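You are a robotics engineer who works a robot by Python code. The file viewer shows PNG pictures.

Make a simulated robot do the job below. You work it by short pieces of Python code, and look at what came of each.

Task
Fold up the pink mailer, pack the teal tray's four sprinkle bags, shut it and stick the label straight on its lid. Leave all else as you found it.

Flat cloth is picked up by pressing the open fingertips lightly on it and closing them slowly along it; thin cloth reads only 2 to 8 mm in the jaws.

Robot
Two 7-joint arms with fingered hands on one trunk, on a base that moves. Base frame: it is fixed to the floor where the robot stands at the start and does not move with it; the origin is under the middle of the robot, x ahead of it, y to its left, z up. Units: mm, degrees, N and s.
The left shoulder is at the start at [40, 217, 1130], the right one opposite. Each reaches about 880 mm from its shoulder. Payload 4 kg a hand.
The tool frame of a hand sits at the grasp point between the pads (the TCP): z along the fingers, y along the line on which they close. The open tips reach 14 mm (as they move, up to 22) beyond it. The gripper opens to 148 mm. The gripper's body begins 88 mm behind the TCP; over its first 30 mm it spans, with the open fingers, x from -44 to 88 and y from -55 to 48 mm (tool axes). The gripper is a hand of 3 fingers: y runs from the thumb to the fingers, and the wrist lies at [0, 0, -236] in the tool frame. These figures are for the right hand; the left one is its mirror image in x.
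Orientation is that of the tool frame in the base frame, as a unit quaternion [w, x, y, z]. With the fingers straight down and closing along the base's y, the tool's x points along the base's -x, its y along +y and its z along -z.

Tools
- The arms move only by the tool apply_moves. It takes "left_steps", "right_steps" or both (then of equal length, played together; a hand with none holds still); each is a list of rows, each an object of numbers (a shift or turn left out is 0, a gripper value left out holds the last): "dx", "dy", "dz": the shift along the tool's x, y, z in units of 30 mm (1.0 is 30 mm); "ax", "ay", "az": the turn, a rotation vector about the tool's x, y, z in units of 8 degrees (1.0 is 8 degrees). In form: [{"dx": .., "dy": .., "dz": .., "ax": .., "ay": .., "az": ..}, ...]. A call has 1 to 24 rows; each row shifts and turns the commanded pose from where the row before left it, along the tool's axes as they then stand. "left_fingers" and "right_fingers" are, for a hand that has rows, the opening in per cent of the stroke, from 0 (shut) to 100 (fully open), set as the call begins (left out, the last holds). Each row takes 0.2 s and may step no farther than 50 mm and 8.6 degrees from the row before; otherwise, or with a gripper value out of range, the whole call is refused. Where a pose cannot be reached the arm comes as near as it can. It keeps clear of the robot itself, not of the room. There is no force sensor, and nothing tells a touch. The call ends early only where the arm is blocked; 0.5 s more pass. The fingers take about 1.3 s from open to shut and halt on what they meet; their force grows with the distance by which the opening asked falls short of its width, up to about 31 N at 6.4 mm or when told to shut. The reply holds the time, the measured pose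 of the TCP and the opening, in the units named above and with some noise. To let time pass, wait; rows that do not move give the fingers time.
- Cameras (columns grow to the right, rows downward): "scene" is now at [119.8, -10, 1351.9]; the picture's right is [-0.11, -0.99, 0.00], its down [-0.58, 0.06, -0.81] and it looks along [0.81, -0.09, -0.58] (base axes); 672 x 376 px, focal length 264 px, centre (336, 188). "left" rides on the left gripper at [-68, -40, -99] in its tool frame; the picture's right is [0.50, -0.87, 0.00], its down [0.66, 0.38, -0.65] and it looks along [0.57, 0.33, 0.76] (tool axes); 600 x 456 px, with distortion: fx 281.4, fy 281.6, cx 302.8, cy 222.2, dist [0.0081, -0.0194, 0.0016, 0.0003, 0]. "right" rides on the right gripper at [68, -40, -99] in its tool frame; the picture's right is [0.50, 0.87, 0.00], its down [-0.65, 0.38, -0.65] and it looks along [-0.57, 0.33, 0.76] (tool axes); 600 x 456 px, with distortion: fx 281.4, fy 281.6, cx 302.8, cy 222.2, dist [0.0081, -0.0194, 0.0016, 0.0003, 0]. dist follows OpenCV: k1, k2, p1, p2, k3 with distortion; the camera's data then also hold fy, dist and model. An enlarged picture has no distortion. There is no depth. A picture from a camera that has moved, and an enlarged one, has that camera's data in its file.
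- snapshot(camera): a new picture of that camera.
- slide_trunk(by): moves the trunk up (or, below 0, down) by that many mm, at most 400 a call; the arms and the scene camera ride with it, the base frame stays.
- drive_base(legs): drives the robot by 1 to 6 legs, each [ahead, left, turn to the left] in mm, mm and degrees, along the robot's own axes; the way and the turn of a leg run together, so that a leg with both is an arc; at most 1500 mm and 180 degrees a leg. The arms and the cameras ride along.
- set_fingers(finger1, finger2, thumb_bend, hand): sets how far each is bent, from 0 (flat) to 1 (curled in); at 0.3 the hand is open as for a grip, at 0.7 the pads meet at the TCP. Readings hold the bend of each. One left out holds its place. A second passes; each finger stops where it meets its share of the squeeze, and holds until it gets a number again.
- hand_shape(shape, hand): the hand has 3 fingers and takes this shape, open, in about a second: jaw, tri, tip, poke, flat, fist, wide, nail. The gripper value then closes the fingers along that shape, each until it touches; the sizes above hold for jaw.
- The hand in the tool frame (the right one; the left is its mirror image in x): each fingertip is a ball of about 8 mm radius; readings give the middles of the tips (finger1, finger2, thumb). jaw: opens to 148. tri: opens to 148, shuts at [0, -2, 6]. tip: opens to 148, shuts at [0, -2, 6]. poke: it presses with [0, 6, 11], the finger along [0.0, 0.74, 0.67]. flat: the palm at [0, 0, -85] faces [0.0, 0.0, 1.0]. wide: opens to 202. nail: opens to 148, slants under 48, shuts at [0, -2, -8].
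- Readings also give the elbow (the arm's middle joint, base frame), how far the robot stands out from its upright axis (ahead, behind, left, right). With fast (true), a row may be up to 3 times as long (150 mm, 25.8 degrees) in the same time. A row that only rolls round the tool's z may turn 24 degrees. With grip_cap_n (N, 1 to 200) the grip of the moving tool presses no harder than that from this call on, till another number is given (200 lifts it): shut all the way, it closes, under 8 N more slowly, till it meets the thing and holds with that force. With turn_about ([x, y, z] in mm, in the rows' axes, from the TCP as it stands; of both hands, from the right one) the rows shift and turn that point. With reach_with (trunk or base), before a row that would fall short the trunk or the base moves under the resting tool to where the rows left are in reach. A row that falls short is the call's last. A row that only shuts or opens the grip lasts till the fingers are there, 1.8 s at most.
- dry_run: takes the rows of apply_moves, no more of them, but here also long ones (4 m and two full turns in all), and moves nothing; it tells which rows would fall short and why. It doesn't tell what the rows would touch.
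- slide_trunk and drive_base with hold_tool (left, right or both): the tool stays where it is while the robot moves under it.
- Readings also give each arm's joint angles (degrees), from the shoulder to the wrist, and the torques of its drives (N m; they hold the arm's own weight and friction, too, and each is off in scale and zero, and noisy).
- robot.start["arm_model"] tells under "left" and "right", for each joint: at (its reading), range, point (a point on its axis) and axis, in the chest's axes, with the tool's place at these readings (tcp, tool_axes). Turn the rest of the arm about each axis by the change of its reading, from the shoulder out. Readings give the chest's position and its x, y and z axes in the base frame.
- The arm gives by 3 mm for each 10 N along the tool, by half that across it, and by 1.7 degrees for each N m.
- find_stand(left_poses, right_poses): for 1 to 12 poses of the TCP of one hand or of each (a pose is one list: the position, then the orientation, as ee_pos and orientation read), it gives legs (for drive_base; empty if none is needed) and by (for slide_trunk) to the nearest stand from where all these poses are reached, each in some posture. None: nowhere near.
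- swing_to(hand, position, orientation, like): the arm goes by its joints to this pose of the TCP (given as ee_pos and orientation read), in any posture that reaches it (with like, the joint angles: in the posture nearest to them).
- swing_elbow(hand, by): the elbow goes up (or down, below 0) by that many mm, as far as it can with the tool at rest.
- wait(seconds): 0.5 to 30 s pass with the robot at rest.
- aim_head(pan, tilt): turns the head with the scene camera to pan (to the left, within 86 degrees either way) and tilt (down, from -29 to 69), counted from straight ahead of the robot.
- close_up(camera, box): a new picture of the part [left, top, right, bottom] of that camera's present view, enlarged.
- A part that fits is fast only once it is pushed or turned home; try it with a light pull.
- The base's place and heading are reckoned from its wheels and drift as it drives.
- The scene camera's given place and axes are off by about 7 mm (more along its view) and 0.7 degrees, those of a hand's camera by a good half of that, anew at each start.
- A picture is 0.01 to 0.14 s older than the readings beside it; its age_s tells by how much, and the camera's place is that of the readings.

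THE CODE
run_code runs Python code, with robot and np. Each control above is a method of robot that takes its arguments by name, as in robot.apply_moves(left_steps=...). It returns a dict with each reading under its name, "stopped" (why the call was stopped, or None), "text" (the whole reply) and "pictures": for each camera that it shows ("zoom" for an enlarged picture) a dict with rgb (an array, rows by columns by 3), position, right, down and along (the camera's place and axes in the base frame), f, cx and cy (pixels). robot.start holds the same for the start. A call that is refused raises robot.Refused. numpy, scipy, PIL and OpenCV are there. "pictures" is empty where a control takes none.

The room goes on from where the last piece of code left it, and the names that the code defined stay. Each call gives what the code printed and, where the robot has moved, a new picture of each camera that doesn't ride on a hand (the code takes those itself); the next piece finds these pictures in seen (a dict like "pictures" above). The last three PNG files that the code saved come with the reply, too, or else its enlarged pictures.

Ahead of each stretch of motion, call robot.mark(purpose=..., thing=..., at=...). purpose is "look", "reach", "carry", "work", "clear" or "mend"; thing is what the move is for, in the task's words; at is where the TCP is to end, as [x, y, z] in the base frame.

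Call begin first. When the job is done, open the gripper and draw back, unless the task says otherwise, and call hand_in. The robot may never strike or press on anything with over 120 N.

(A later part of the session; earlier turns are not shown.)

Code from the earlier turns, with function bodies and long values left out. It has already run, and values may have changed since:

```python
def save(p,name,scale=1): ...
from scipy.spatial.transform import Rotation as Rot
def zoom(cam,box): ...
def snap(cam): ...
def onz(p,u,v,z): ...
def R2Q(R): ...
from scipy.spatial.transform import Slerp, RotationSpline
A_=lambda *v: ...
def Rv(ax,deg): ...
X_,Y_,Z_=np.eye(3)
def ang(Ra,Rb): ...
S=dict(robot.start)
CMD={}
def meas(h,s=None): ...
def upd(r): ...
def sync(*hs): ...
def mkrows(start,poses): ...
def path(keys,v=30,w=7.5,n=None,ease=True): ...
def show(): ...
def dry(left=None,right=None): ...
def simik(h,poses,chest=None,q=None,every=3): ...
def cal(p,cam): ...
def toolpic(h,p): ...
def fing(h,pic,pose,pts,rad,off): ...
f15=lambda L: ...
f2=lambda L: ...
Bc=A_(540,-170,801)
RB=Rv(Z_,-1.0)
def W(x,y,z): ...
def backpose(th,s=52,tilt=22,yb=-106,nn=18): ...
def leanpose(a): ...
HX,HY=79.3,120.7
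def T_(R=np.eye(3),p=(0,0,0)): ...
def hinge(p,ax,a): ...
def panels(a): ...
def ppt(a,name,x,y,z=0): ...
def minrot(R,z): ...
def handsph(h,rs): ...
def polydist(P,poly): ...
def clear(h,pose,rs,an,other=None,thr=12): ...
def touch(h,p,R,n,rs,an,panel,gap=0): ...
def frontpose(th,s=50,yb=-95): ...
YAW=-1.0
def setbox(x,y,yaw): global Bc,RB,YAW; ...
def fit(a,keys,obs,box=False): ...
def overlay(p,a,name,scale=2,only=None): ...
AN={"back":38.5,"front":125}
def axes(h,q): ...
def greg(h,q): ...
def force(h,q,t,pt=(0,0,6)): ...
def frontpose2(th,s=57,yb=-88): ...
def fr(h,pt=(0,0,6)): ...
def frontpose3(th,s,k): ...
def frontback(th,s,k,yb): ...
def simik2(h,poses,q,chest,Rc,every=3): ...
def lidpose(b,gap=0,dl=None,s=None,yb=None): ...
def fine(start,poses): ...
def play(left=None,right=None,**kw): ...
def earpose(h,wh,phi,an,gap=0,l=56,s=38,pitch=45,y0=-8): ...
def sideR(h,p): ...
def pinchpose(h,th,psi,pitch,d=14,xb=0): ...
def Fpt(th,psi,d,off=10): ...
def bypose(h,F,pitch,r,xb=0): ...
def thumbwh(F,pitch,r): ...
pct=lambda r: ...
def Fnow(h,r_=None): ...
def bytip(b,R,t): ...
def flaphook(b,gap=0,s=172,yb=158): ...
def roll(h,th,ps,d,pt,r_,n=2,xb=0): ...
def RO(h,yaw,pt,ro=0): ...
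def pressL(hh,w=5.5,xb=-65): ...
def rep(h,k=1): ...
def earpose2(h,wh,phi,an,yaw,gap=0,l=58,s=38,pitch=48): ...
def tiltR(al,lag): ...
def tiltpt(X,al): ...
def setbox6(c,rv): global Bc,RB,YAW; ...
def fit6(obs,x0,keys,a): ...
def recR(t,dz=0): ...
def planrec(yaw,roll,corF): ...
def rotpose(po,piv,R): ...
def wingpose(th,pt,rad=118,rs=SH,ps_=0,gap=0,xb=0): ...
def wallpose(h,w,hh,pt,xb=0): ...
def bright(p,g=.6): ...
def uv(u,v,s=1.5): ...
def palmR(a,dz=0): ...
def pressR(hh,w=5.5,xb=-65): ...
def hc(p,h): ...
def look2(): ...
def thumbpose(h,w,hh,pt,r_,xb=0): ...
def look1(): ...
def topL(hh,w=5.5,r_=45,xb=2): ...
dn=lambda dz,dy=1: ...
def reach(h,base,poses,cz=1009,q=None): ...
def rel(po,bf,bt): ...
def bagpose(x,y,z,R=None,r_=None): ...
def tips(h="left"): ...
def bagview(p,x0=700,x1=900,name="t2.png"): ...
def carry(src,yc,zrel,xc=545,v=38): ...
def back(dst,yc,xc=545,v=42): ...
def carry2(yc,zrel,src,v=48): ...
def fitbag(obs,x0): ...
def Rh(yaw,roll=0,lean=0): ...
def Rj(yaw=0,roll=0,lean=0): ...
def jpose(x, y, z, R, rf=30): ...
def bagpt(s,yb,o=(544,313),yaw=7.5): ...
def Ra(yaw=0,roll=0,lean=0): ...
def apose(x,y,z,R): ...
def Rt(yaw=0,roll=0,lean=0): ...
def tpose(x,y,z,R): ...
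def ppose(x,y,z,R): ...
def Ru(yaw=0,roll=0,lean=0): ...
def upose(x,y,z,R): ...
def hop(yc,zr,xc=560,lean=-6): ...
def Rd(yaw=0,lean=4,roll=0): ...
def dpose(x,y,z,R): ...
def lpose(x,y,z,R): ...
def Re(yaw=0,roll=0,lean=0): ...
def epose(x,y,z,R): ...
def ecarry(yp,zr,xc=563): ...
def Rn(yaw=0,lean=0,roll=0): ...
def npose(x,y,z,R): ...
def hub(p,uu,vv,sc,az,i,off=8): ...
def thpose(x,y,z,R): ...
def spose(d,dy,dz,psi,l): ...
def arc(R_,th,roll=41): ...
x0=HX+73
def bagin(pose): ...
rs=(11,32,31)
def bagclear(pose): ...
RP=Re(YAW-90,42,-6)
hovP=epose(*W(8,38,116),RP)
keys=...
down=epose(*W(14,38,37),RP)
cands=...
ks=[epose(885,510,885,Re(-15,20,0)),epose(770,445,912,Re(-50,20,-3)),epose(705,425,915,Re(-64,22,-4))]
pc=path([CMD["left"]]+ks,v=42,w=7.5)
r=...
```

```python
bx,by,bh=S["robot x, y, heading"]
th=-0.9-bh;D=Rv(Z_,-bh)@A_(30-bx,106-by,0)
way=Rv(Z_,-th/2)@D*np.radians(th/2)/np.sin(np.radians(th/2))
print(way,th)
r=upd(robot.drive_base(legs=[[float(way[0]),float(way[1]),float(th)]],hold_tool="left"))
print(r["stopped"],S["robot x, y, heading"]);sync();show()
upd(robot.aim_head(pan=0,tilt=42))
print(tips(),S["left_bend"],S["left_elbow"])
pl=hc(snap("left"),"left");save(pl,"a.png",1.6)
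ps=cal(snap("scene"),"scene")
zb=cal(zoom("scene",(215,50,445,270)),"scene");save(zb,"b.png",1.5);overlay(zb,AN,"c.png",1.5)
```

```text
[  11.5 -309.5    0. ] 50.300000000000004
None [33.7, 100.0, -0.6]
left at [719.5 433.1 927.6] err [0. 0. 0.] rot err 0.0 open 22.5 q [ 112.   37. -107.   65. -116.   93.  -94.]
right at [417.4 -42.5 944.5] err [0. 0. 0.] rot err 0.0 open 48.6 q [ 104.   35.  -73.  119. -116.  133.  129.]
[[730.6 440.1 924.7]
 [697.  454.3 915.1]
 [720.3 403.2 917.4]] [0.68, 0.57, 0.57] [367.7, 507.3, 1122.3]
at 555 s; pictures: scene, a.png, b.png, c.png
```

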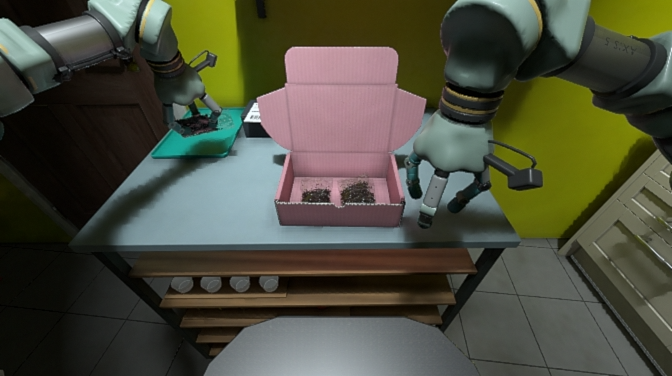

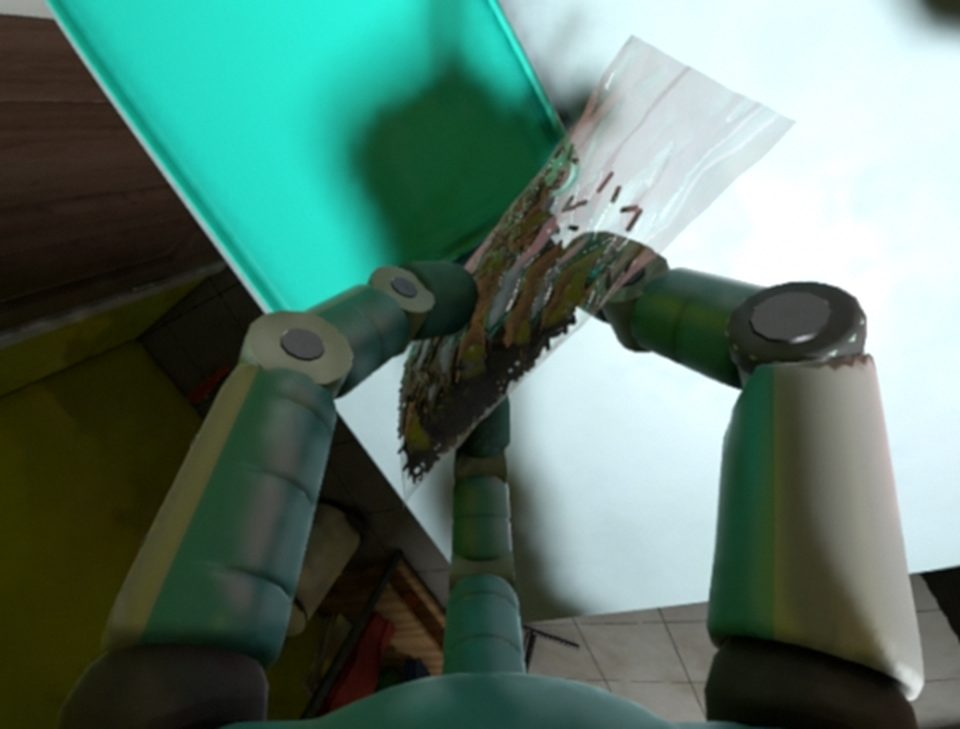

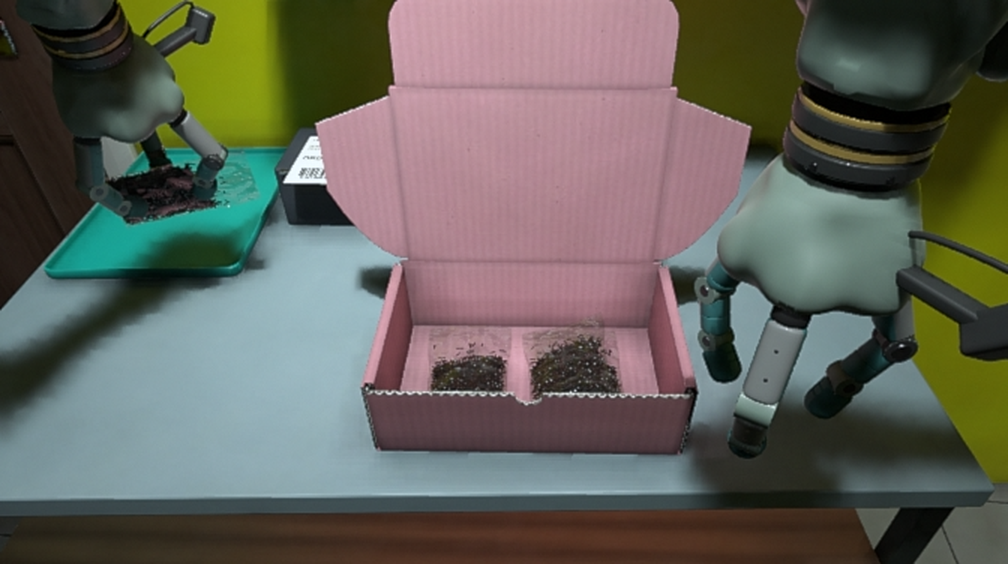

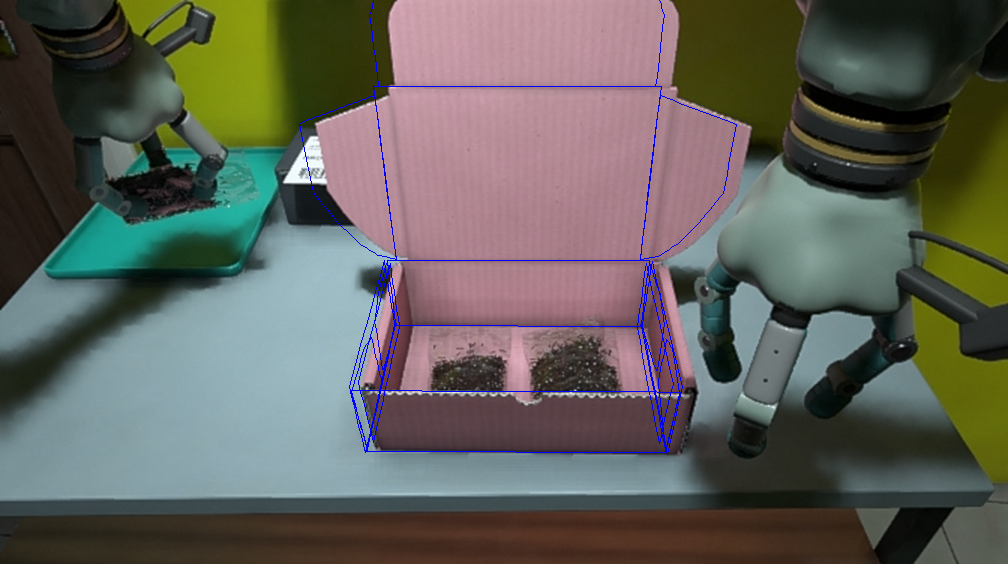

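```python
obs=[(zb,1.5,"front",-HX-73.5,120,365,391),(zb,1.5,"front",-HX-73.5,-120,694,394),(zb,1.5,"base",-HX,HY,378,450),(zb,1.5,"base",-HX,-HY,683,453),
(zb,1.5,"lid",x0+154,111.5,390,87),(zb,1.5,"lid",x0+154,-111.5,677,88),(zb,1.5,"dL",x0+125,175.5,315,123),(zb,1.5,"dR",x0+125,-175.5,751,126),(zb,1.5,"lid",x0,111.5,405,259),(zb,1.5,"lid",x0,-111.5,657,260)]
fit(AN,["lid","front"],obs,box=True)
RP=Re(YAW-90,42,-6)
hovP=epose(*W(8,38,100),RP)
pc=path([CMD["left"],epose(600,365,932,Re(-82,34,-5)),epose(563,245,936,RP),epose(*W(4,55,124),RP),hovP],v=42,w=7.5)
print(len(pc),[bagclear(p)[1] for p in pc],[clear("left",p,rs,AN,other=("right",CMD["right"],(32,32,32)),thr=20) for p in pc])
down=epose(*W(14,38,37),RP)
r=dry(pc+path([hovP,down]))
if "every row" in r["text"]:
    robot.mark(purpose="carry",thing="sprinkle bag 4",at=list(map(float,down[0])))
    r=play(left=pc)
    print(tips(),S["left_bend"],fr("left"),S["left_elbow"])
    pl=hc(snap("left"),"left");save(pl,"a.png",1.6)
    zb=cal(zoom("scene",(215,80,445,250)),"scene");overlay(zb,AN,"c.png",1.5)
```

```text
{'lid': 0.7, 'front': 86.3} [573.   94.7 801. ] -1.3 [ 0.6 -0.2  1.1  0.1  2.   0.4 -3.7  0.8 -1.  -0.7 -0.1 -0.7 -0.9  0.3  1.3 -0.9  4.4  0.7 -3.8  1.4]
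11 [88, 62, 51, 44, 45, 32, 35, 34, 30, 28, 31] ['', '', '', '', '', '', '', '', '', '', '']
every row is in reach
left fingertips at the last pose, as now bent (base frame): [[605.0, 132.0, 854.0], [588.0, 161.0, 836.0], [583.0, 106.0, 839.0]]
left at [586.5 131.8 916.7] err [-2.3 -1.2  1. ] rot err 0.2 open 21.7 q [ 112.   24. -101.  118. -143.   91.  -50.]
right at [417.4 -43.  944.4] err [ 0.  -0.5 -0.1] rot err 0.2 open 48.6 q [ 104.   35.  -73.  118. -116.  133.  129.]
[[599.  130.6 918.4]
 [582.1 160.4 900.5]
 [576.4 105.7 905.2]] [0.68, 0.57, 0.57] [ 1.   0.2 -0. ] [402.2, 435.6, 1132.7]
at 559 s; pictures: scene, a.png, c.png
```

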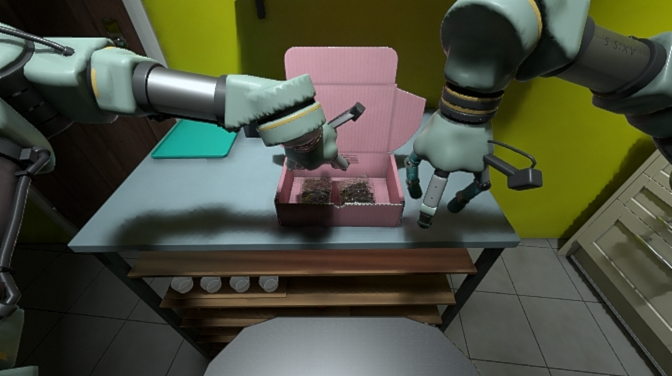

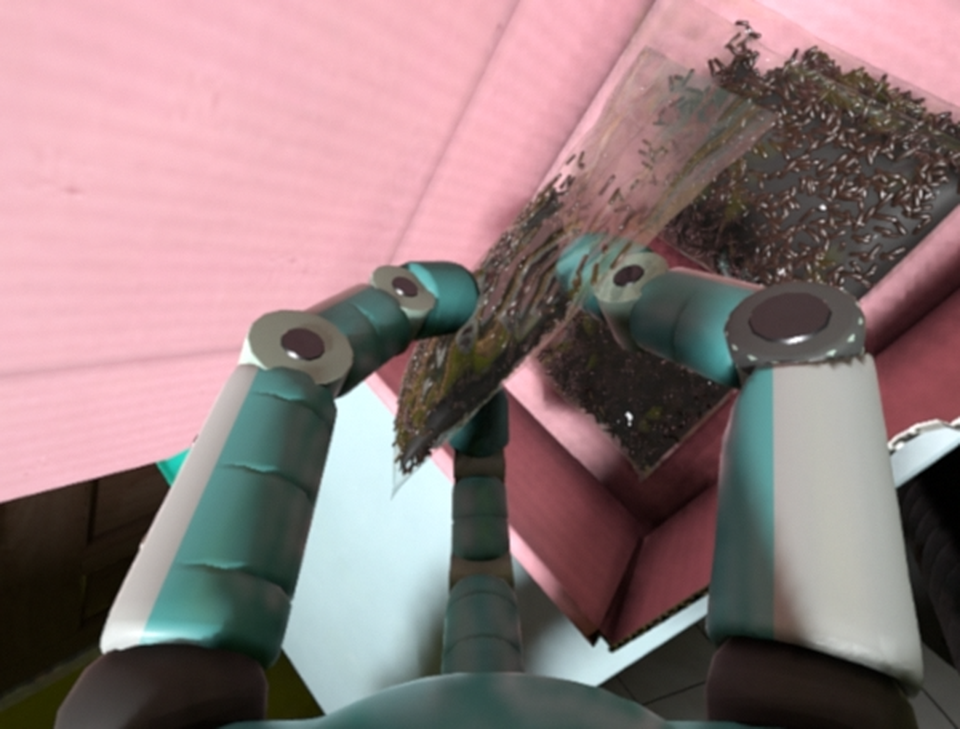

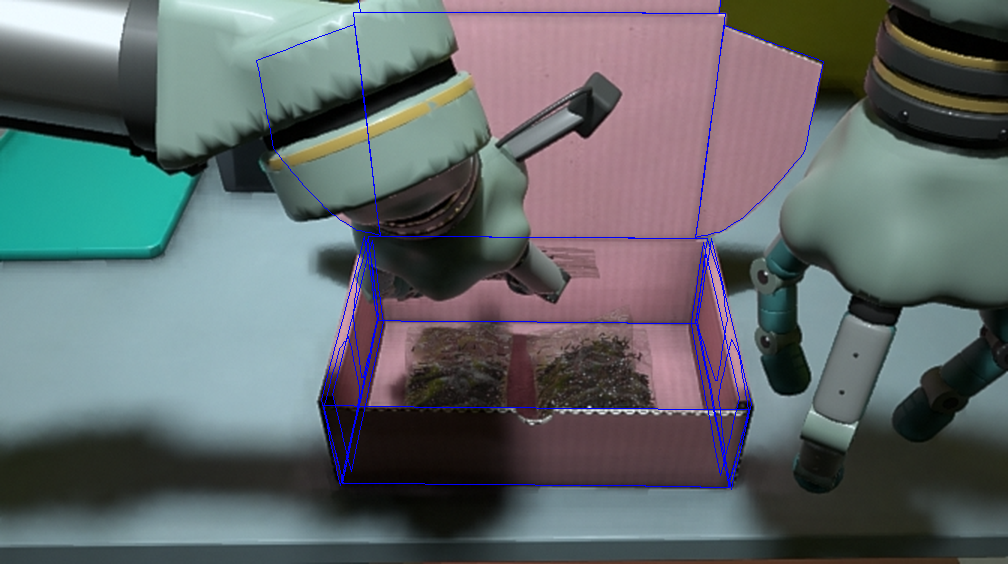

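```python
down=epose(*W(16,37,36),RP)
play(left=path([CMD["left"],down],v=18))
print(tips(),S["left_bend"],fr("left"))
print(clear("left",meas("left"),rs,AN,thr=30))
pl=hc(snap("left"),"left");save(pl,"a.png",1.6)
zb=cal(zoom("scene",(250,120,430,240)),"scene");save(zb,"c.png",1.5)
```

```text
left at [594.6 131.8 853.6] err [-2.2 -0.   1.9] rot err 0.3 open 21.8 q [ 105.   23. -105.  118. -152.   88.  -45.]
right at [417.3 -42.9 944.5] err [-0.1 -0.4  0. ] rot err 0.2 open 48.6 q [ 104.   35.  -73.  118. -116.  133.  129.]
[[607.1 130.6 855.3]
 [590.3 160.4 837.4]
 [584.5 105.7 842. ]] [0.68, 0.57, 0.57] [ 1.4  0.1 -1.8]
base:24(f2T) front:19(palm) feL:18(f2K) oL:19(f2K) iL:11(f2K) table:26(f2T)
at 560 s; pictures: scene, a.png, c.png
```

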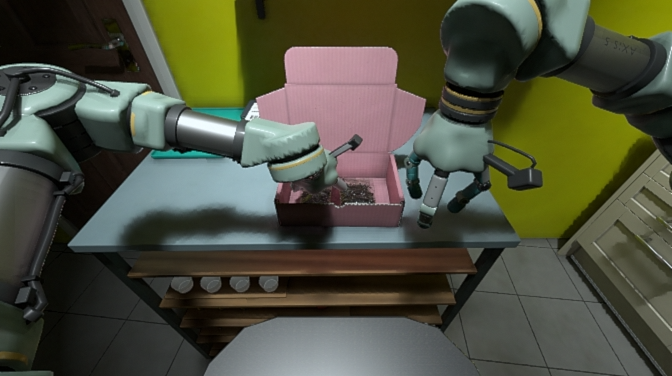

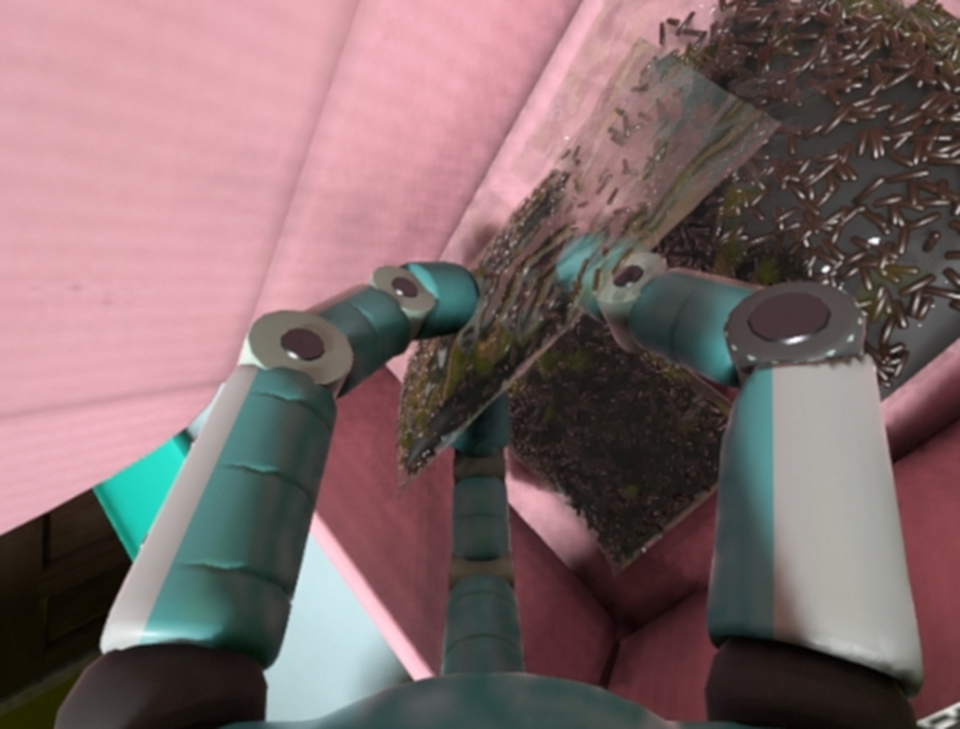

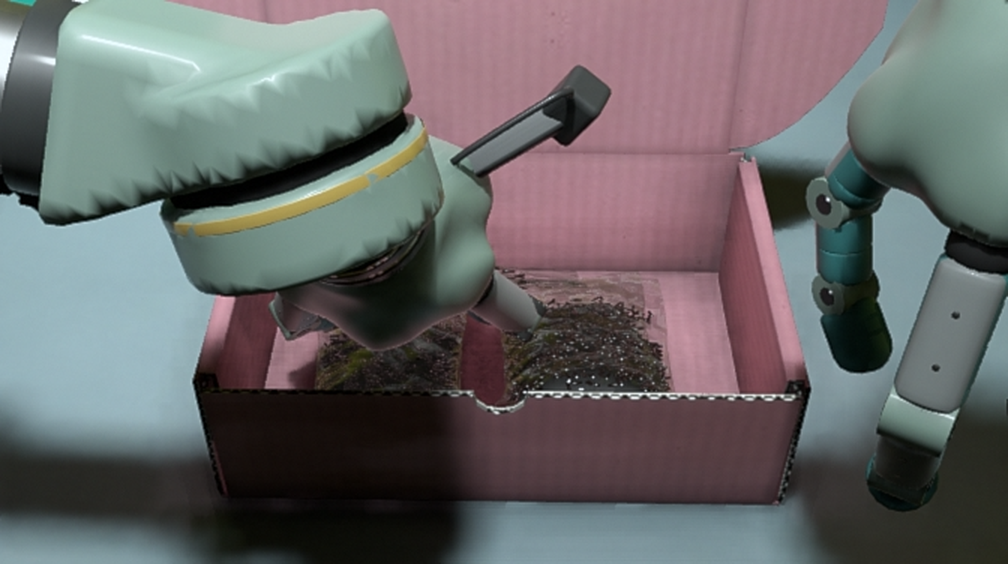

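```python
end=epose(*W(-22,45,118),Re(YAW-90,36,-4))
robot.mark(purpose="clear",thing="sprinkle bag 4",at=list(map(float,end[0])))
upd(robot.set_fingers(finger1=0.53,hand="left"))
pl=hc(snap("left"),"left");save(pl,"b.png",1.6)
pp=path([CMD["left"],epose(*W(4,37,37),RP),epose(*W(-10,38,50),Re(YAW-90,40,-5)),epose(*W(-19,41,82),Re(YAW-90,37,-4)),end],v=16)
print([clear("left",p,(40,32,31),AN,thr=10) for p in pp])
play(left=pp)
pl=hc(snap("left"),"left");save(pl,"a.png",1.6)
zb=cal(zoom("scene",(250,120,430,240)),"scene");save(zb,"c.png",1.5)
```

```text
['', '', '', '', '', '', '', '']
left at [557.5 141.6 931.2] err [-3.   1.1 -1.7] rot err 0.4 open 46.6 q [ 115.   24.  -98.  118. -134.   94.  -54.]
right at [417.4 -42.9 944.3] err [ 0.  -0.4 -0.2] rot err 0.2 open 48.6 q [ 104.   35.  -73.  118. -116.  133.  129.]
at 564 s; pictures: scene, b.png, a.png, c.png
```

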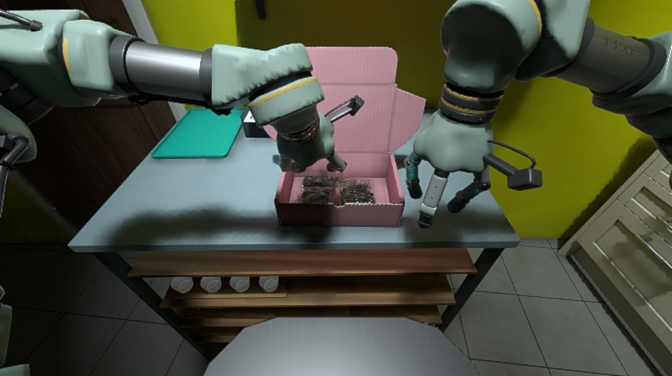

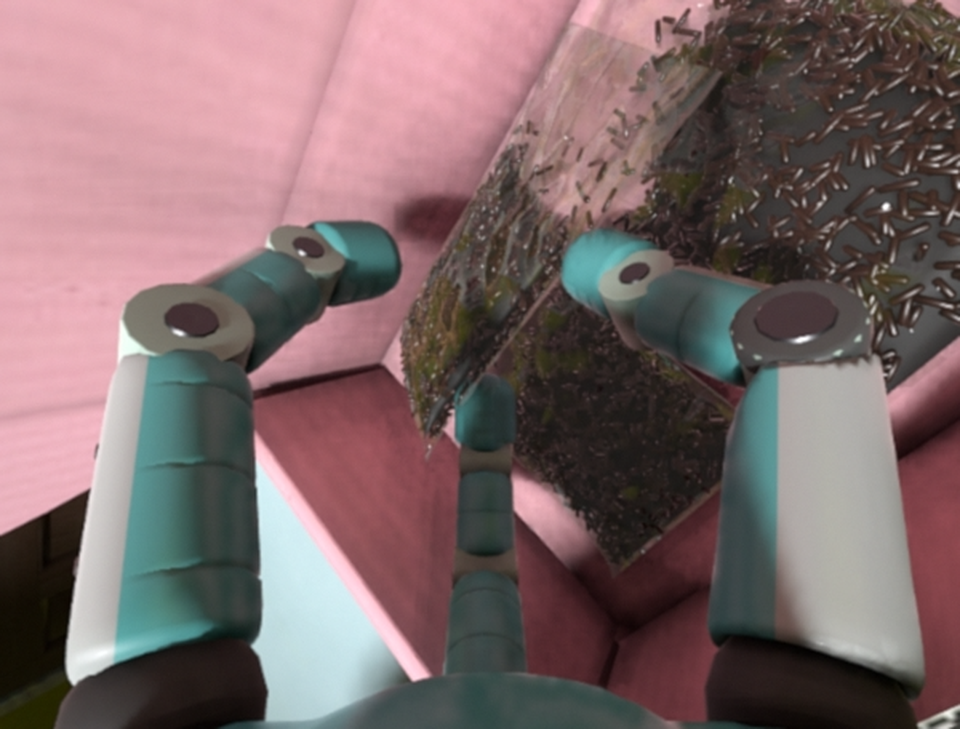

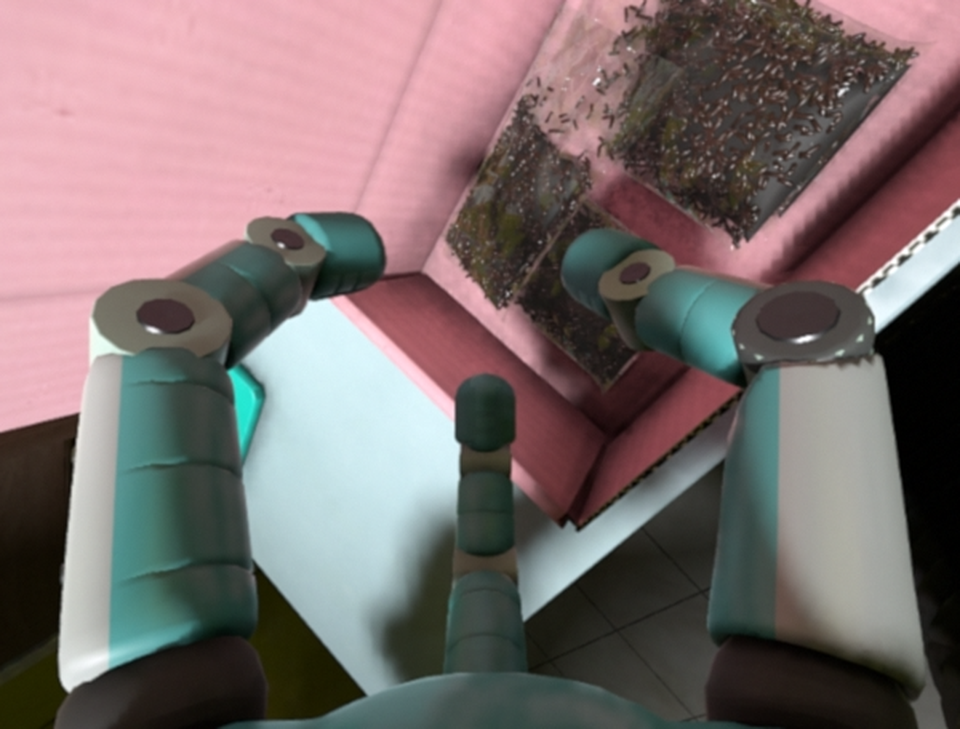

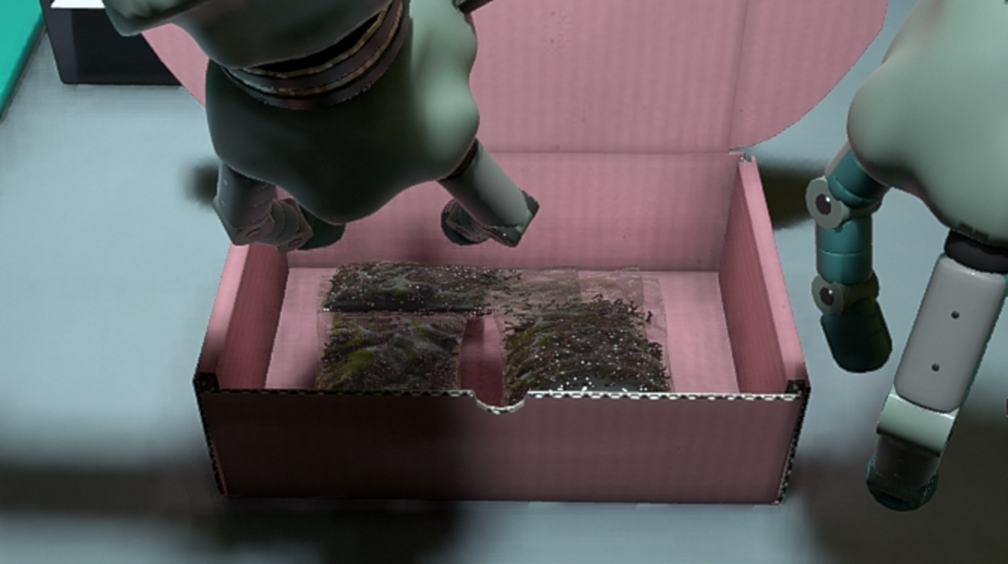

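```python
def inb(X): return np.round(RB.T@(X-Bc),1)
for z in (808,812,816): print("bag2 nl",inb(onz(pl,*uv(606,392,1.6),z)))
for z in (830,838,846): print("bag3 nl,nr",inb(onz(pl,*uv(737,255,1.6),z)),inb(onz(pl,*uv(928,42,1.6),z)))
print("floor corners",inb(onz(pl,*uv(607,433,1.6),801)),inb(onz(pl,*uv(422,273,1.6),801)))
print("front top",inb(onz(pl,*uv(578,527,1.6),874.5)),inb(onz(pl,*uv(955,205,1.6),874.5)))
for z in (812,825): print("bag4",inb(onz(pl,*uv(445,240,1.6),z)),inb(onz(pl,*uv(505,312,1.6),z+8)))
z2=zoom("left",(330,0,600,280));save(z2,"a.png",1.5)
```

```text
bag2 nl [-55.6  89.6   7. ]
bag2 nl [-55.4  87.8  11. ]
bag2 nl [-55.3  85.9  15. ]
bag3 nl,nr [-54.8  -2.9  29. ] [-53.2 -85.7  29. ]
bag3 nl,nr [-54.5  -3.4  37. ] [-52.9 -83.   37. ]
bag3 nl,nr [-54.2  -3.9  45. ] [-52.7 -80.4  45. ]
floor corners [-72.  111.8   0. ] [ 79.3 114.7   0. ]
front top [-83.7 116.4  73.5] [-84.4 -45.9  73.5]
bag4 [70.3 82.  11. ] [13.4 87.7 19. ]
bag4 [63.6 76.3 24. ] [ 9.8 81.5 32. ]
at 564 s; pictures: a.png
```

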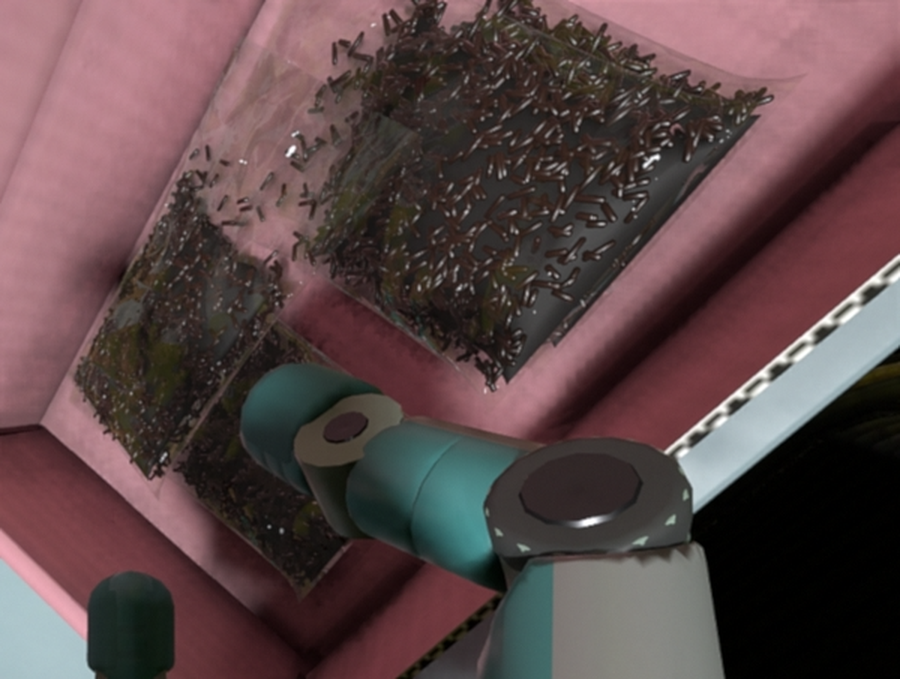

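```python
def an(**k):
    a=dict(AN);a.update(k);return a
def flappose(h,beta,th,lam=24,out=0,back=0,off=0,d=113,w=44):
    s=1 if h=="left" else -1;n="dL" if s>0 else "dR"
    T=panels(an(lid=beta,dL=th,dR=th))[n][0]
    p=(T@A_(x0+d,s*(111.5+w),-1.2,1))[:3];ed,ew,en=T[:3,0],s*T[:3,1],T[:3,2]
    z=-(np.cos(np.radians(lam))*ed+np.sin(np.radians(lam))*ew);y=en
    c_,s_=np.cos(np.radians(out)),np.sin(np.radians(out));z,y=c_*z-s_*y,c_*y+s_*z
    R=np.c_[np.cross(y,z),y,z]
    return p-R@A_(0,-2,6)-back*z+off*en,R
HS=("left","right")
plan={}
for h in HS:
    s=1 if h=="left" else -1
    pre=flappose(h,4,0,30,9,back=55,off=4);g=flappose(h,5,0,30,8)
    c=CMD[h]
    via=(W(10,s*185,235),Rot.from_matrix(pre[1]).as_matrix())
    mid=Slerp([0,1],Rot.from_matrix([c[1],pre[1]]))(0.65).as_matrix()
    ap=path([c,(W(5,s*170,222),mid),pre],v=35,w=8,n=16)
    fold=[flappose(h,b,t,l,o) for b,t,l,o in ((5,10,30,6),(4,30,28,2),(3,60,26,0),(3,98,24,0),(25,98,22,0),(50,98,20,0))]
    plan[h]=(ap,path([pre,g],v=20),path([g]+fold,w=7.5,n=22))
    print(h,len(ap),[clear(h,p,(42,42,42),AN,thr=15) for p in ap+plan[h][1]])
    print("wrist",np.round([p[0]+p[1]@A_(0,0,-236) for p in (pre,g,fold[1],fold[3],fold[-1])]))
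    for (b,t),p in zip(((5,10),(4,30),(3,60),(3,98),(25,98),(50,98)),fold): print("  ",b,t,clear(h,p,(9,9,9),an(lid=b,dL=t,dR=t),thr=20))
r=dry(plan["left"][0]+plan["left"][1],plan["right"][0]+plan["right"][1])
r=dry(sum(plan["left"],[]),sum(plan["right"],[]))
z4=zoom("scene",(375,140,415,166));save(z4,"c.png",1.2)
```

```text
left 17 ['', '', '', '', '', '', '', '', '', '', '', '', '', '', '', '', '', '', '', '', '']
wrist [[ 621.  396. 1241.]
 [ 631.  369. 1194.]
 [ 583.  338. 1202.]
 [ 532.  187. 1213.]
 [ 331.  193. 1026.]]
   5 10 dL:-4(f2T)
   4 30 dL:-4(f1T)
   3 60 dL:-4(f2T)
   3 98 lid:17(f2K) tuck:13(f2K) dL:-4(f1T)
   25 98 lid:15(f2K) tuck:11(f2K) dL:-4(f2T)
   50 98 lid:13(f2K) tuck:10(f2K) dL:-4(f2T)
right 16 ['', '', '', '', '', '', '', '', '', '', '', '', '', '', '', '', '', '', '', '']
wrist [[ 607. -208. 1241.]
 [ 618. -182. 1194.]
 [ 572. -149. 1202.]
 [ 527.    5. 1213.]
 [ 327.    7. 1026.]]
   5 10 dR:-4(f2T)
   4 30 dR:-4(f1T)
   3 60 dR:-4(f2T)
   3 98 lid:17(f2K) tuck:13(f2K) dR:-4(f1T)
   25 98 lid:15(f2K) tuck:11(f2K) dR:-4(f2T)
   50 98 lid:13(f2K) tuck:10(f2K) dR:-4(f2T)
every row is in reach
left fingertips at the last pose, as now bent (base frame): [[641.0, 277.0, 966.0], [643.0, 224.0, 997.0], [691.0, 250.0, 990.0]]
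right fingertips at the last pose, as now bent (base frame): [[638.0, -85.0, 971.0], [639.0, -38.0, 998.0], [686.0, -65.0, 990.0]]
left hand would fall short: row 24 (row 24: joint 5, 7 at its end (1 is at the shoulder); short by 22.0 mm and 9.0 degrees; another posture of the arm reaches the last pose; with reach_with the robot looks for a place from which the rows are in reach)
right hand would fall short: row 23, 24 (row 23: joint 5, 7 at its end (1 is at the shoulder); short by 13.0 mm and 6.0 degrees; another posture of the arm reaches the last pose; with reach_with the robot looks for a place from which the rows are in reach)
left fingertips at the last pose, as now bent (base frame): [[535.0, 177.0, 893.0], [560.0, 187.0, 948.0], [546.0, 232.0, 919.0]]
right fingertips at the last pose, as now bent (base frame):
at 564 s; pictures: scene, c.png
```

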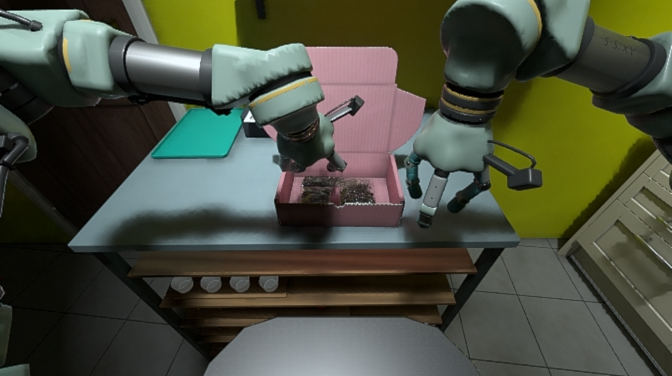

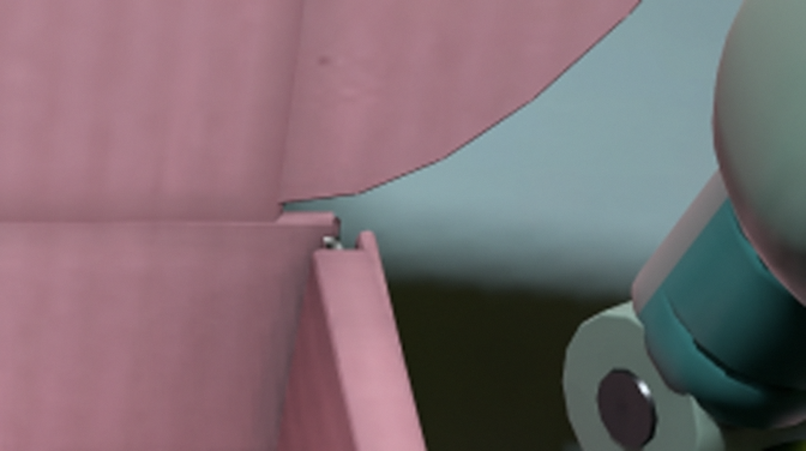

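```python
def mkplan(h,keys,dz=0):
    s=1 if h=="left" else -1
    pre=flappose(h,4,0,30,9,back=55,off=4);g=flappose(h,5,0,30,8);c=CMD[h]
    mid=Slerp([0,1],Rot.from_matrix([c[1],pre[1]]))(0.65).as_matrix()
    ap=path([c,(W(5,s*170,222),mid),pre],v=35,w=8,n=17)
    fold=[flappose(h,*k) for k in keys]
    sh=lambda L:[(p[0]+A_(0,0,dz),p[1]) for p in L]
    return sh(ap),sh(path([pre,g],v=20)),sh(path([g]+fold,w=7.5,n=22)),fold
for nm,keys,dz in (("out15",((5,10,30,5),(4,30,28,0),(3,60,24,-7),(3,98,20,-14),(25,98,16,-16),(50,98,12,-16)),0),
                   ("out15 trunk+80",((5,10,30,5),(4,30,28,0),(3,60,24,-7),(3,98,20,-14),(25,98,16,-16),(50,98,12,-16)),-80),
                   ("out10",((5,10,30,5),(4,30,28,0),(3,60,24,-5),(3,98,20,-10),(25,98,15,-10),(50,98,10,-10)),0)):
    pl_={h:mkplan(h,keys,dz) for h in HS}
    print(nm,[clear("left",p,(9,9,9),an(lid=k[0],dL=k[1],dR=k[1]),thr=14) for k,p in zip(keys,pl_["left"][3])][3:],np.round(pl_["left"][3][-1][0]+pl_["left"][3][-1][1]@A_(0,0,-236)))
    L,R_=[(pl_[h][0]+pl_[h][1])[3::4]+pl_[h][2][::-1][::2][::-1] for h in HS]
    r=robot.dry_run(left_steps=mkrows(CMD["left"],L),right_steps=mkrows(CMD["right"],R_));print(len(L),[l[:160] for l in r["text"].split("\n") if "fingertips" not in l])
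```

```text
out15 ['tuck:13(f2K) dL:-4(f2T)', 'tuck:9(f2K) dL:-4(f1T)', 'lid:10(f2K) tuck:5(f2K) dL:-4(f1T)'] [ 350.  264. 1044.]
16 ['left hand would fall short: row 16 (row 16: joint 5, 7 at its end (1 is at the shoulder); short by 8.0 mm and 3.0 degrees; another posture of the arm reaches th', 'right hand would fall short: row 16 (row 16: joint 5, 7 at its end (1 is at the shoulder); short by 9.0 mm and 3.0 degrees; another posture of the arm reaches t']
out15 trunk+80 ['tuck:13(f2K) dL:-4(f2T)', 'tuck:9(f2K) dL:-4(f1T)', 'lid:10(f2K) tuck:5(f2K) dL:-4(f1T)'] [ 350.  264. 1044.]
16 ['left hand would fall short: row 16 (row 16: joint 5, 7 at its end (1 is at the shoulder); short by 26.0 mm and 10.0 degrees; another posture of the arm reaches ', 'right hand would fall short: row 16 (row 16: joint 5, 7 at its end (1 is at the shoulder); short by 27.0 mm and 10.0 degrees; another posture of the arm reaches']
out10 ['tuck:12(f2K) dL:-4(f2T)', 'lid:12(f2K) tuck:7(f2K) dL:-4(f1T)', 'lid:7(f2K) tuck:2(f2K) dL:-4(f2T)'] [ 352.  240. 1056.]
16 ['left hand would fall short: row 16 (row 16: joint 5, 7 at its end (1 is at the shoulder); short by 4.0 mm and 1.0 degrees; another posture of the arm reaches th', 'right hand would fall short: row 16 (row 16: joint 5, 7 at its end (1 is at the shoulder); short by 4.0 mm and 2.0 degrees; another posture of the arm reaches t']
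at 564 s; pictures: scene
```

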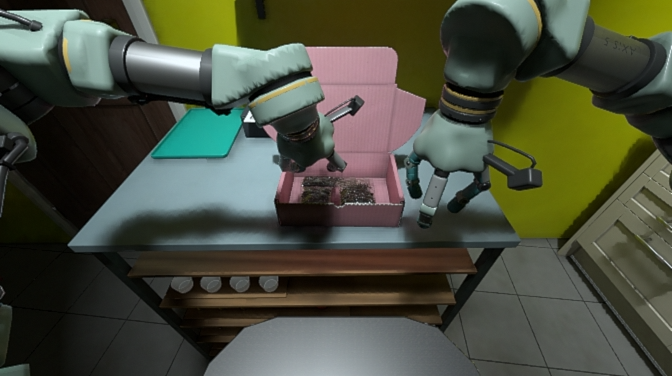

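```python
def flappose(h,beta,th,lam=24,out=0,back=0,off=0,d=113,w=44):
    s=1 if h=="left" else -1;n="dL" if s>0 else "dR"
    T=panels(an(lid=beta,dL=th,dR=th))[n][0]
    p=(T@A_(x0+d,s*(111.5+w),-1.2,1))[:3];ed,ew,en=T[:3,0],s*T[:3,1],T[:3,2]
    z=-(np.cos(np.radians(lam))*ed+np.sin(np.radians(lam))*ew);y=en
    c_,s_=np.cos(np.radians(out)),np.sin(np.radians(out));z,y=c_*z-s_*y,c_*y+s_*z
    y=-y
    R=np.c_[np.cross(y,z),y,z]
    return p-R@A_(0,-2,6)-back*z+off*en,R
def mkplan(h,keys,dz=0):
    s=1 if h=="left" else -1
    pre=flappose(h,2,0,36,11,back=55,off=-4);g=flappose(h,3,0,36,10,off=-3);c=CMD[h]
    mid=Slerp([0,1],Rot.from_matrix([c[1],pre[1]]))(0.65).as_matrix()
    ap=path([c,(W(5,s*180,218),mid),pre],v=35,w=8,n=17)
    fold=[flappose(h,*k) for k in keys]
    return ap,path([pre,g],v=20),path([g]+fold,w=7.5,n=22),fold
keys=((4,10,36,7),(4,30,34,1),(3,60,32,-6),(3,98,31,-12),(25,98,31,-12),(50,98,31,-12))
pl_={h:mkplan(h,keys) for h in HS}
for h in HS:
    print(h,len(pl_[h][0]),[clear(h,p,(42,42,42),AN,thr=15) for p in pl_[h][0]+pl_[h][1]])
    for k,p in zip(keys,pl_[h][3]): print("  ",k,clear(h,p,(9,9,9),an(lid=k[0],dL=k[1],dR=k[1]),thr=20),np.round(p[0]+p[1]@A_(0,0,-236)))
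    print("  start wrist",np.round(pl_[h][1][-1][0]+pl_[h][1][-1][1]@A_(0,0,-236)))
L,R_=[(pl_[h][0]+pl_[h][1])[::-1][::2][::-1]+pl_[h][2][::-1][::2][::-1] for h in HS]
r=robot.dry_run(left_steps=mkrows(CMD["left"],L),right_steps=mkrows(CMD["right"],R_));print(len(L),[l[:200] for l in r["text"].split("\n") if "fingertips" not in l])
```

```text
left 17 ['', '', '', '', '', '', '', '', '', '', '', '', '', '', '', '', '', '', '', 'dL:9(f1T)', 'dL:10(f1T)']
   (4, 10, 36, 7) dL:-4(f1T) [ 613.  383. 1182.]
   (4, 30, 34, 1) dL:-4(f1T) [ 580.  361. 1189.]
   (3, 60, 32, -6) dL:-4(f2T) [ 541.  317. 1195.]
   (3, 98, 31, -12) dL:-4(f1T) [ 502.  238. 1195.]
   (25, 98, 31, -12) dL:-4(f1T) [ 393.  240. 1112.]
   (50, 98, 31, -12) front:12(f2K) feL:10(f2K) dL:-4(f2T) oL:6(f2K) iL:11(f2K) [318. 242. 976.]
  start wrist [ 640.  389. 1181.]
right 17 ['', '', '', '', '', '', '', '', '', '', '', '', '', '', '', '', '', '', '', 'dR:9(f1T)', 'dR:10(f1T)']
   (4, 10, 36, 7) dR:-4(f2T) [ 599. -195. 1182.]
   (4, 30, 34, 1) dR:-4(f2T) [ 567. -172. 1189.]
   (3, 60, 32, -6) dR:-4(f1T) [ 530. -126. 1195.]
   (3, 98, 31, -12) dR:-4(f2T) [ 495.  -45. 1195.]
   (25, 98, 31, -12) dR:-4(f1T) [ 386.  -42. 1112.]
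   (50, 98, 31, -12) front:12(f2K) feR:10(f2K) dR:-4(f2T) oR:6(f2K) iR:11(f2K) [311. -41. 976.]
  start wrist [ 627. -202. 1181.]
22 ['left hand would fall short: row 9, 10, 11, 21, 22 (row 9: joint 7 at its end (1 is at the shoulder); short by 18.0 mm and 4.0 degrees; the last pose is in reach with the trunk moved by 100.0 mm; with ', 'right hand would fall short: row 12, 13, 14, 15, 16, 17, 18, 19, 20, 21, 22 (row 12: joint 5, 7 at its end (1 is at the shoulder); short by 3.0 mm and 2.0 degrees; the last pose is in reach with the t']
at 564 s; pictures: scene
```

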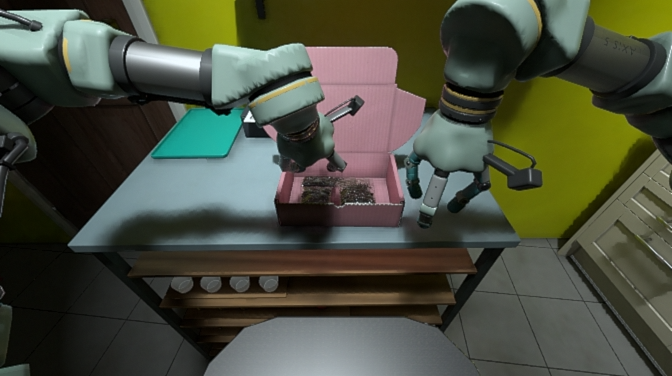

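```python
PHI=60
def flappose(h,beta,th,lam=24,out=0,back=0,off=0,d=113,w=44):
    s=1 if h=="left" else -1;n="dL" if s>0 else "dR"
    T=panels(an(lid=beta,dL=th,dR=th))[n][0]
    p=(T@A_(x0+d,s*(111.5+w),-1.2,1))[:3];ed,ew,en=T[:3,0],s*T[:3,1],T[:3,2]
    z=-(np.cos(np.radians(lam))*ed+np.sin(np.radians(lam))*ew);y=en
    c_,s_=np.cos(np.radians(out)),np.sin(np.radians(out));z,y=c_*z-s_*y,c_*y+s_*z
    R=np.c_[np.cross(y,z),y,z]@Rv(Z_,s*PHI)
    return p-R@A_(0,0,6)-back*z+off*en,R
def mkplan(h,keys):
    s=1 if h=="left" else -1
    pre=flappose(h,2,0,32,11,back=55,off=-5);g=flappose(h,3,0,32,10,off=-4);c=CMD[h]
    mid=Slerp([0,1],Rot.from_matrix([c[1],pre[1]]))(0.6).as_matrix()
    ap=path([c,(W(5,s*175,222),mid),pre],v=35,w=8.3,n=19)
    fold=[flappose(h,*k) for k in keys]
    return ap,path([pre,g],v=20),path([g]+fold,w=7.5,n=22),fold
keys=((4,10,32,7),(4,30,29,1),(3,60,25,-6),(3,98,21,-12),(25,98,20,-12),(50,98,18,-12))
for PHI in (60,120):
  pl_={h:mkplan(h,keys) for h in HS}
  for h in HS:
    print(h,len(pl_[h][0]),round(ang(CMD[h][1],pl_[h][0][-1][1])),[clear(h,p,(42,42,42),AN,thr=15) for p in pl_[h][0]+pl_[h][1]])
    if h=="left":
      for k,p in zip(keys,pl_[h][3]): print("  ",k,clear(h,p,(9,9,9),an(lid=k[0],dL=k[1],dR=k[1]),thr=20),np.round(p[0]+p[1]@A_(0,0,-236)))
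  L,R_=[(pl_[h][0]+pl_[h][1])[::-1][::2][::-1][-12:]+pl_[h][2][::-1][::2][::-1] for h in HS]
  n=min(len(L),len(R_));L,R_=L[-n:],R_[-n:]
  r=robot.dry_run(left_steps=mkrows(CMD["left"],L),right_steps=mkrows(CMD["right"],R_));print(len(L),[l[:200] for l in r["text"].split("\n") if "fingertips" not in l])
```

```text
left 19 82 ['', '', '', '', '', '', '', '', '', '', '', '', '', '', '', '', '', '', '', '', 'dL:15(thT)', 'dL:8(thT)', 'lid:13(thT) dL:9(thT)']
   (4, 10, 32, 7) dL:-6(f1T) [ 613.  369. 1191.]
   (4, 30, 29, 1) dL:-6(f1T) [ 587.  344. 1200.]
   (3, 60, 25, -6) dL:-6(f1T) [ 562.  302. 1209.]
   (3, 98, 21, -12) dL:-6(f1T) [ 539.  240. 1212.]
   (25, 98, 20, -12) dL:-6(f1T) [ 424.  243. 1144.]
   (50, 98, 18, -12) dL:-6(f1T) oL:17(f1K) iL:20(f1K) [ 336.  246. 1026.]
right 19 147 ['', '', '', '', '', '', '', '', '', '', '', '', '', '', '', '', '', '', '', '', 'dR:15(thT)', 'dR:8(thT)', 'lid:13(thT) dR:9(thT)']
23 ['left hand would fall short: row 23 (row 23: joint 5 at its end (1 is at the shoulder); short by 17.0 mm and 7.0 degrees; the last pose is in reach with the trunk moved by -50.0 mm; with reach_with the', 'right hand would fall short: row 23 (row 23: joint 5 at its end (1 is at the shoulder); short by 16.0 mm and 7.0 degrees; the last pose is in reach with the trunk moved by -50.0 mm; with reach_with th']
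left 19 40 ['', '', '', '', '', '', '', '', '', '', '', '', '', '', '', '', '', '', '', '', '', 'dL:12(thT)', 'lid:13(thT) dL:11(thT)']
   (4, 10, 32, 7) dL:-6(f2T) [ 613.  369. 1191.]
   (4, 30, 29, 1) dL:-6(f2T) [ 587.  344. 1200.]
   (3, 60, 25, -6) dL:-6(f2T) [ 562.  302. 1209.]
   (3, 98, 21, -12) lid:18(thm) tuck:13(thK) dL:-6(f2T) [ 539.  240. 1212.]
   (25, 98, 20, -12) lid:17(thm) tuck:12(thK) dL:-6(f2T) [ 424.  243. 1144.]
   (50, 98, 18, -12) lid:15(thK) tuck:10(thK) dL:-6(f2T) [ 336.  246. 1026.]
right 20 156 ['', '', '', '', '', '', '', '', '', '', '', '', '', '', '', '', '', '', '', '', '', '', 'dR:12(thT)', 'lid:13(thT) dR:11(thT)']
23 ['left hand would fall short: row 23 (row 23: joint 5 at its end (1 is at the shoulder); short by 16.0 mm and 7.0 degrees; the last pose is in reach with the trunk moved by -50.0 mm; with reach_with the', 'right hand would fall short: row 8, 9, 10, 11, 12, 13, 14, 15, 16, 17, 18, 19, 20, 21, 22, 23 (row 8: joint 6, 7 at its end (1 is at the shoulder); short by 10.0 mm and 10.0 degrees; the last pose is ']
at 564 s; pictures: scene
```

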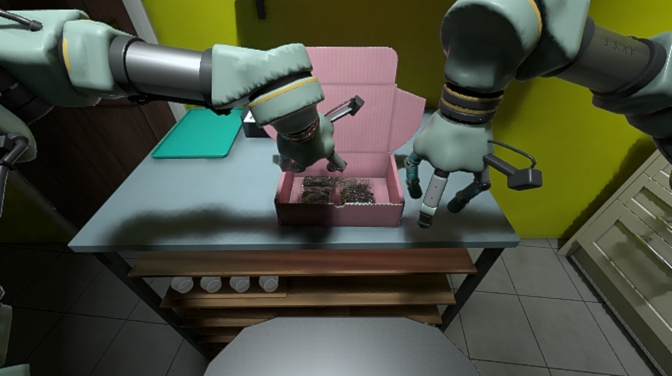

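```python
PHI=60
for keys in (((4,10,32,7),(4,30,28,1),(3,60,23,-5),(3,98,18,-10),(25,98,13,-10),(49,98,8,-10)),((4,10,32,7),(4,30,28,1),(3,60,23,-5),(3,98,18,-10),(25,98,11,-8),(49,98,3,-6))):
  pl_={h:mkplan(h,keys) for h in HS}
  for k,p in zip(keys[3:],pl_["left"][3][3:]): print("  ",k,clear("left",p,(9,9,9),an(lid=k[0],dL=k[1],dR=k[1]),thr=20),"|",clear("left",p,(30,30,30),an(lid=k[0],dL=k[1],dR=k[1]),thr=10),np.round(p[0]+p[1]@A_(0,0,-236)))
  L,R_=[(pl_[h][0]+pl_[h][1])[::-1][::2][::-1][-12:]+pl_[h][2][::-1][::2][::-1] for h in HS]
  r=robot.dry_run(left_steps=mkrows(CMD["left"],L),right_steps=mkrows(CMD["right"],R_));print(len(L),[l[:200] for l in r["text"].split("\n") if "fingertips" not in l])
```

```text
(3, 98, 18, -10) dL:-6(f1T) | dL:4(thT) [ 551.  233. 1217.]
   (25, 98, 13, -10) dL:-6(f1T) | dL:4(thT) [ 447.  238. 1163.]
   (49, 98, 8, -10) tuck:18(palm) dL:-6(f1T) | dL:4(thT) [ 360.  243. 1068.]
23 ['every row is in reach']
   (3, 98, 18, -10) dL:-6(f1T) | dL:4(thT) [ 551.  233. 1217.]
   (25, 98, 11, -8) dL:-6(f1T) | dL:4(thT) [ 455.  231. 1169.]
   (49, 98, 3, -6) lid:17(thK) tuck:6(palm) dL:-6(f1T) | tuck:6(palm) dL:4(thT) [ 373.  229. 1086.]
23 ['every row is in reach']
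at 564 s; pictures: scene
```

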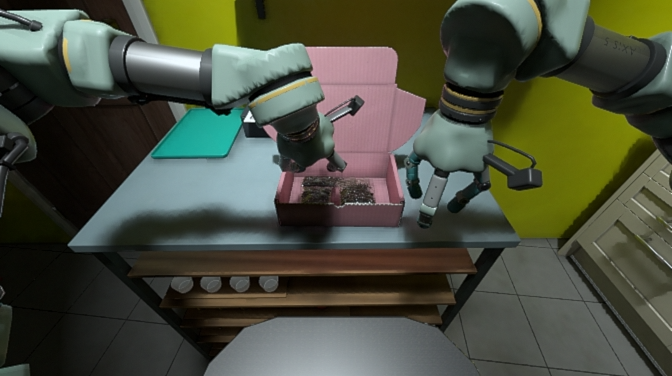

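```python
keys=((4,10,31,7),(4,30,28,1),(3,60,23,-5),(3,98,18,-10),(25,98,13,-10),(49,98,8,-10))
pl_={h:mkplan(h,keys) for h in HS}
robot.mark(purpose="reach",thing="mailer's dust flaps",at=list(map(float,pl_["left"][1][-1][0])))
play(left=pl_["left"][0],right=pl_["right"][0],lf=pct(42),rf=pct(42),grip_cap_n=9)
pl=hc(snap("left"),"left");pr=hc(snap("right"),"right")
overlay(pl,AN,"a.png",1.5);overlay(pr,AN,"b.png",1.5)
zb=cal(zoom("scene",(200,10,480,230)),"scene");overlay(zb,AN,"c.png",1.5)
```

```text
left at [ 664.1  280.8 1036.8] err [-2.   1.  -0.8] rot err 0.3 open 68.6 q [112.  32. -87.  54. -94. 110. -64.]
right at [ 656.9  -94.8 1037.2] err [-0.5 -0.3 -0.4] rot err 0.2 open 68.1 q [110.  33. -84.  57. -97. 110. -60.]
at 568 s; pictures: scene, a.png, b.png, c.png
```

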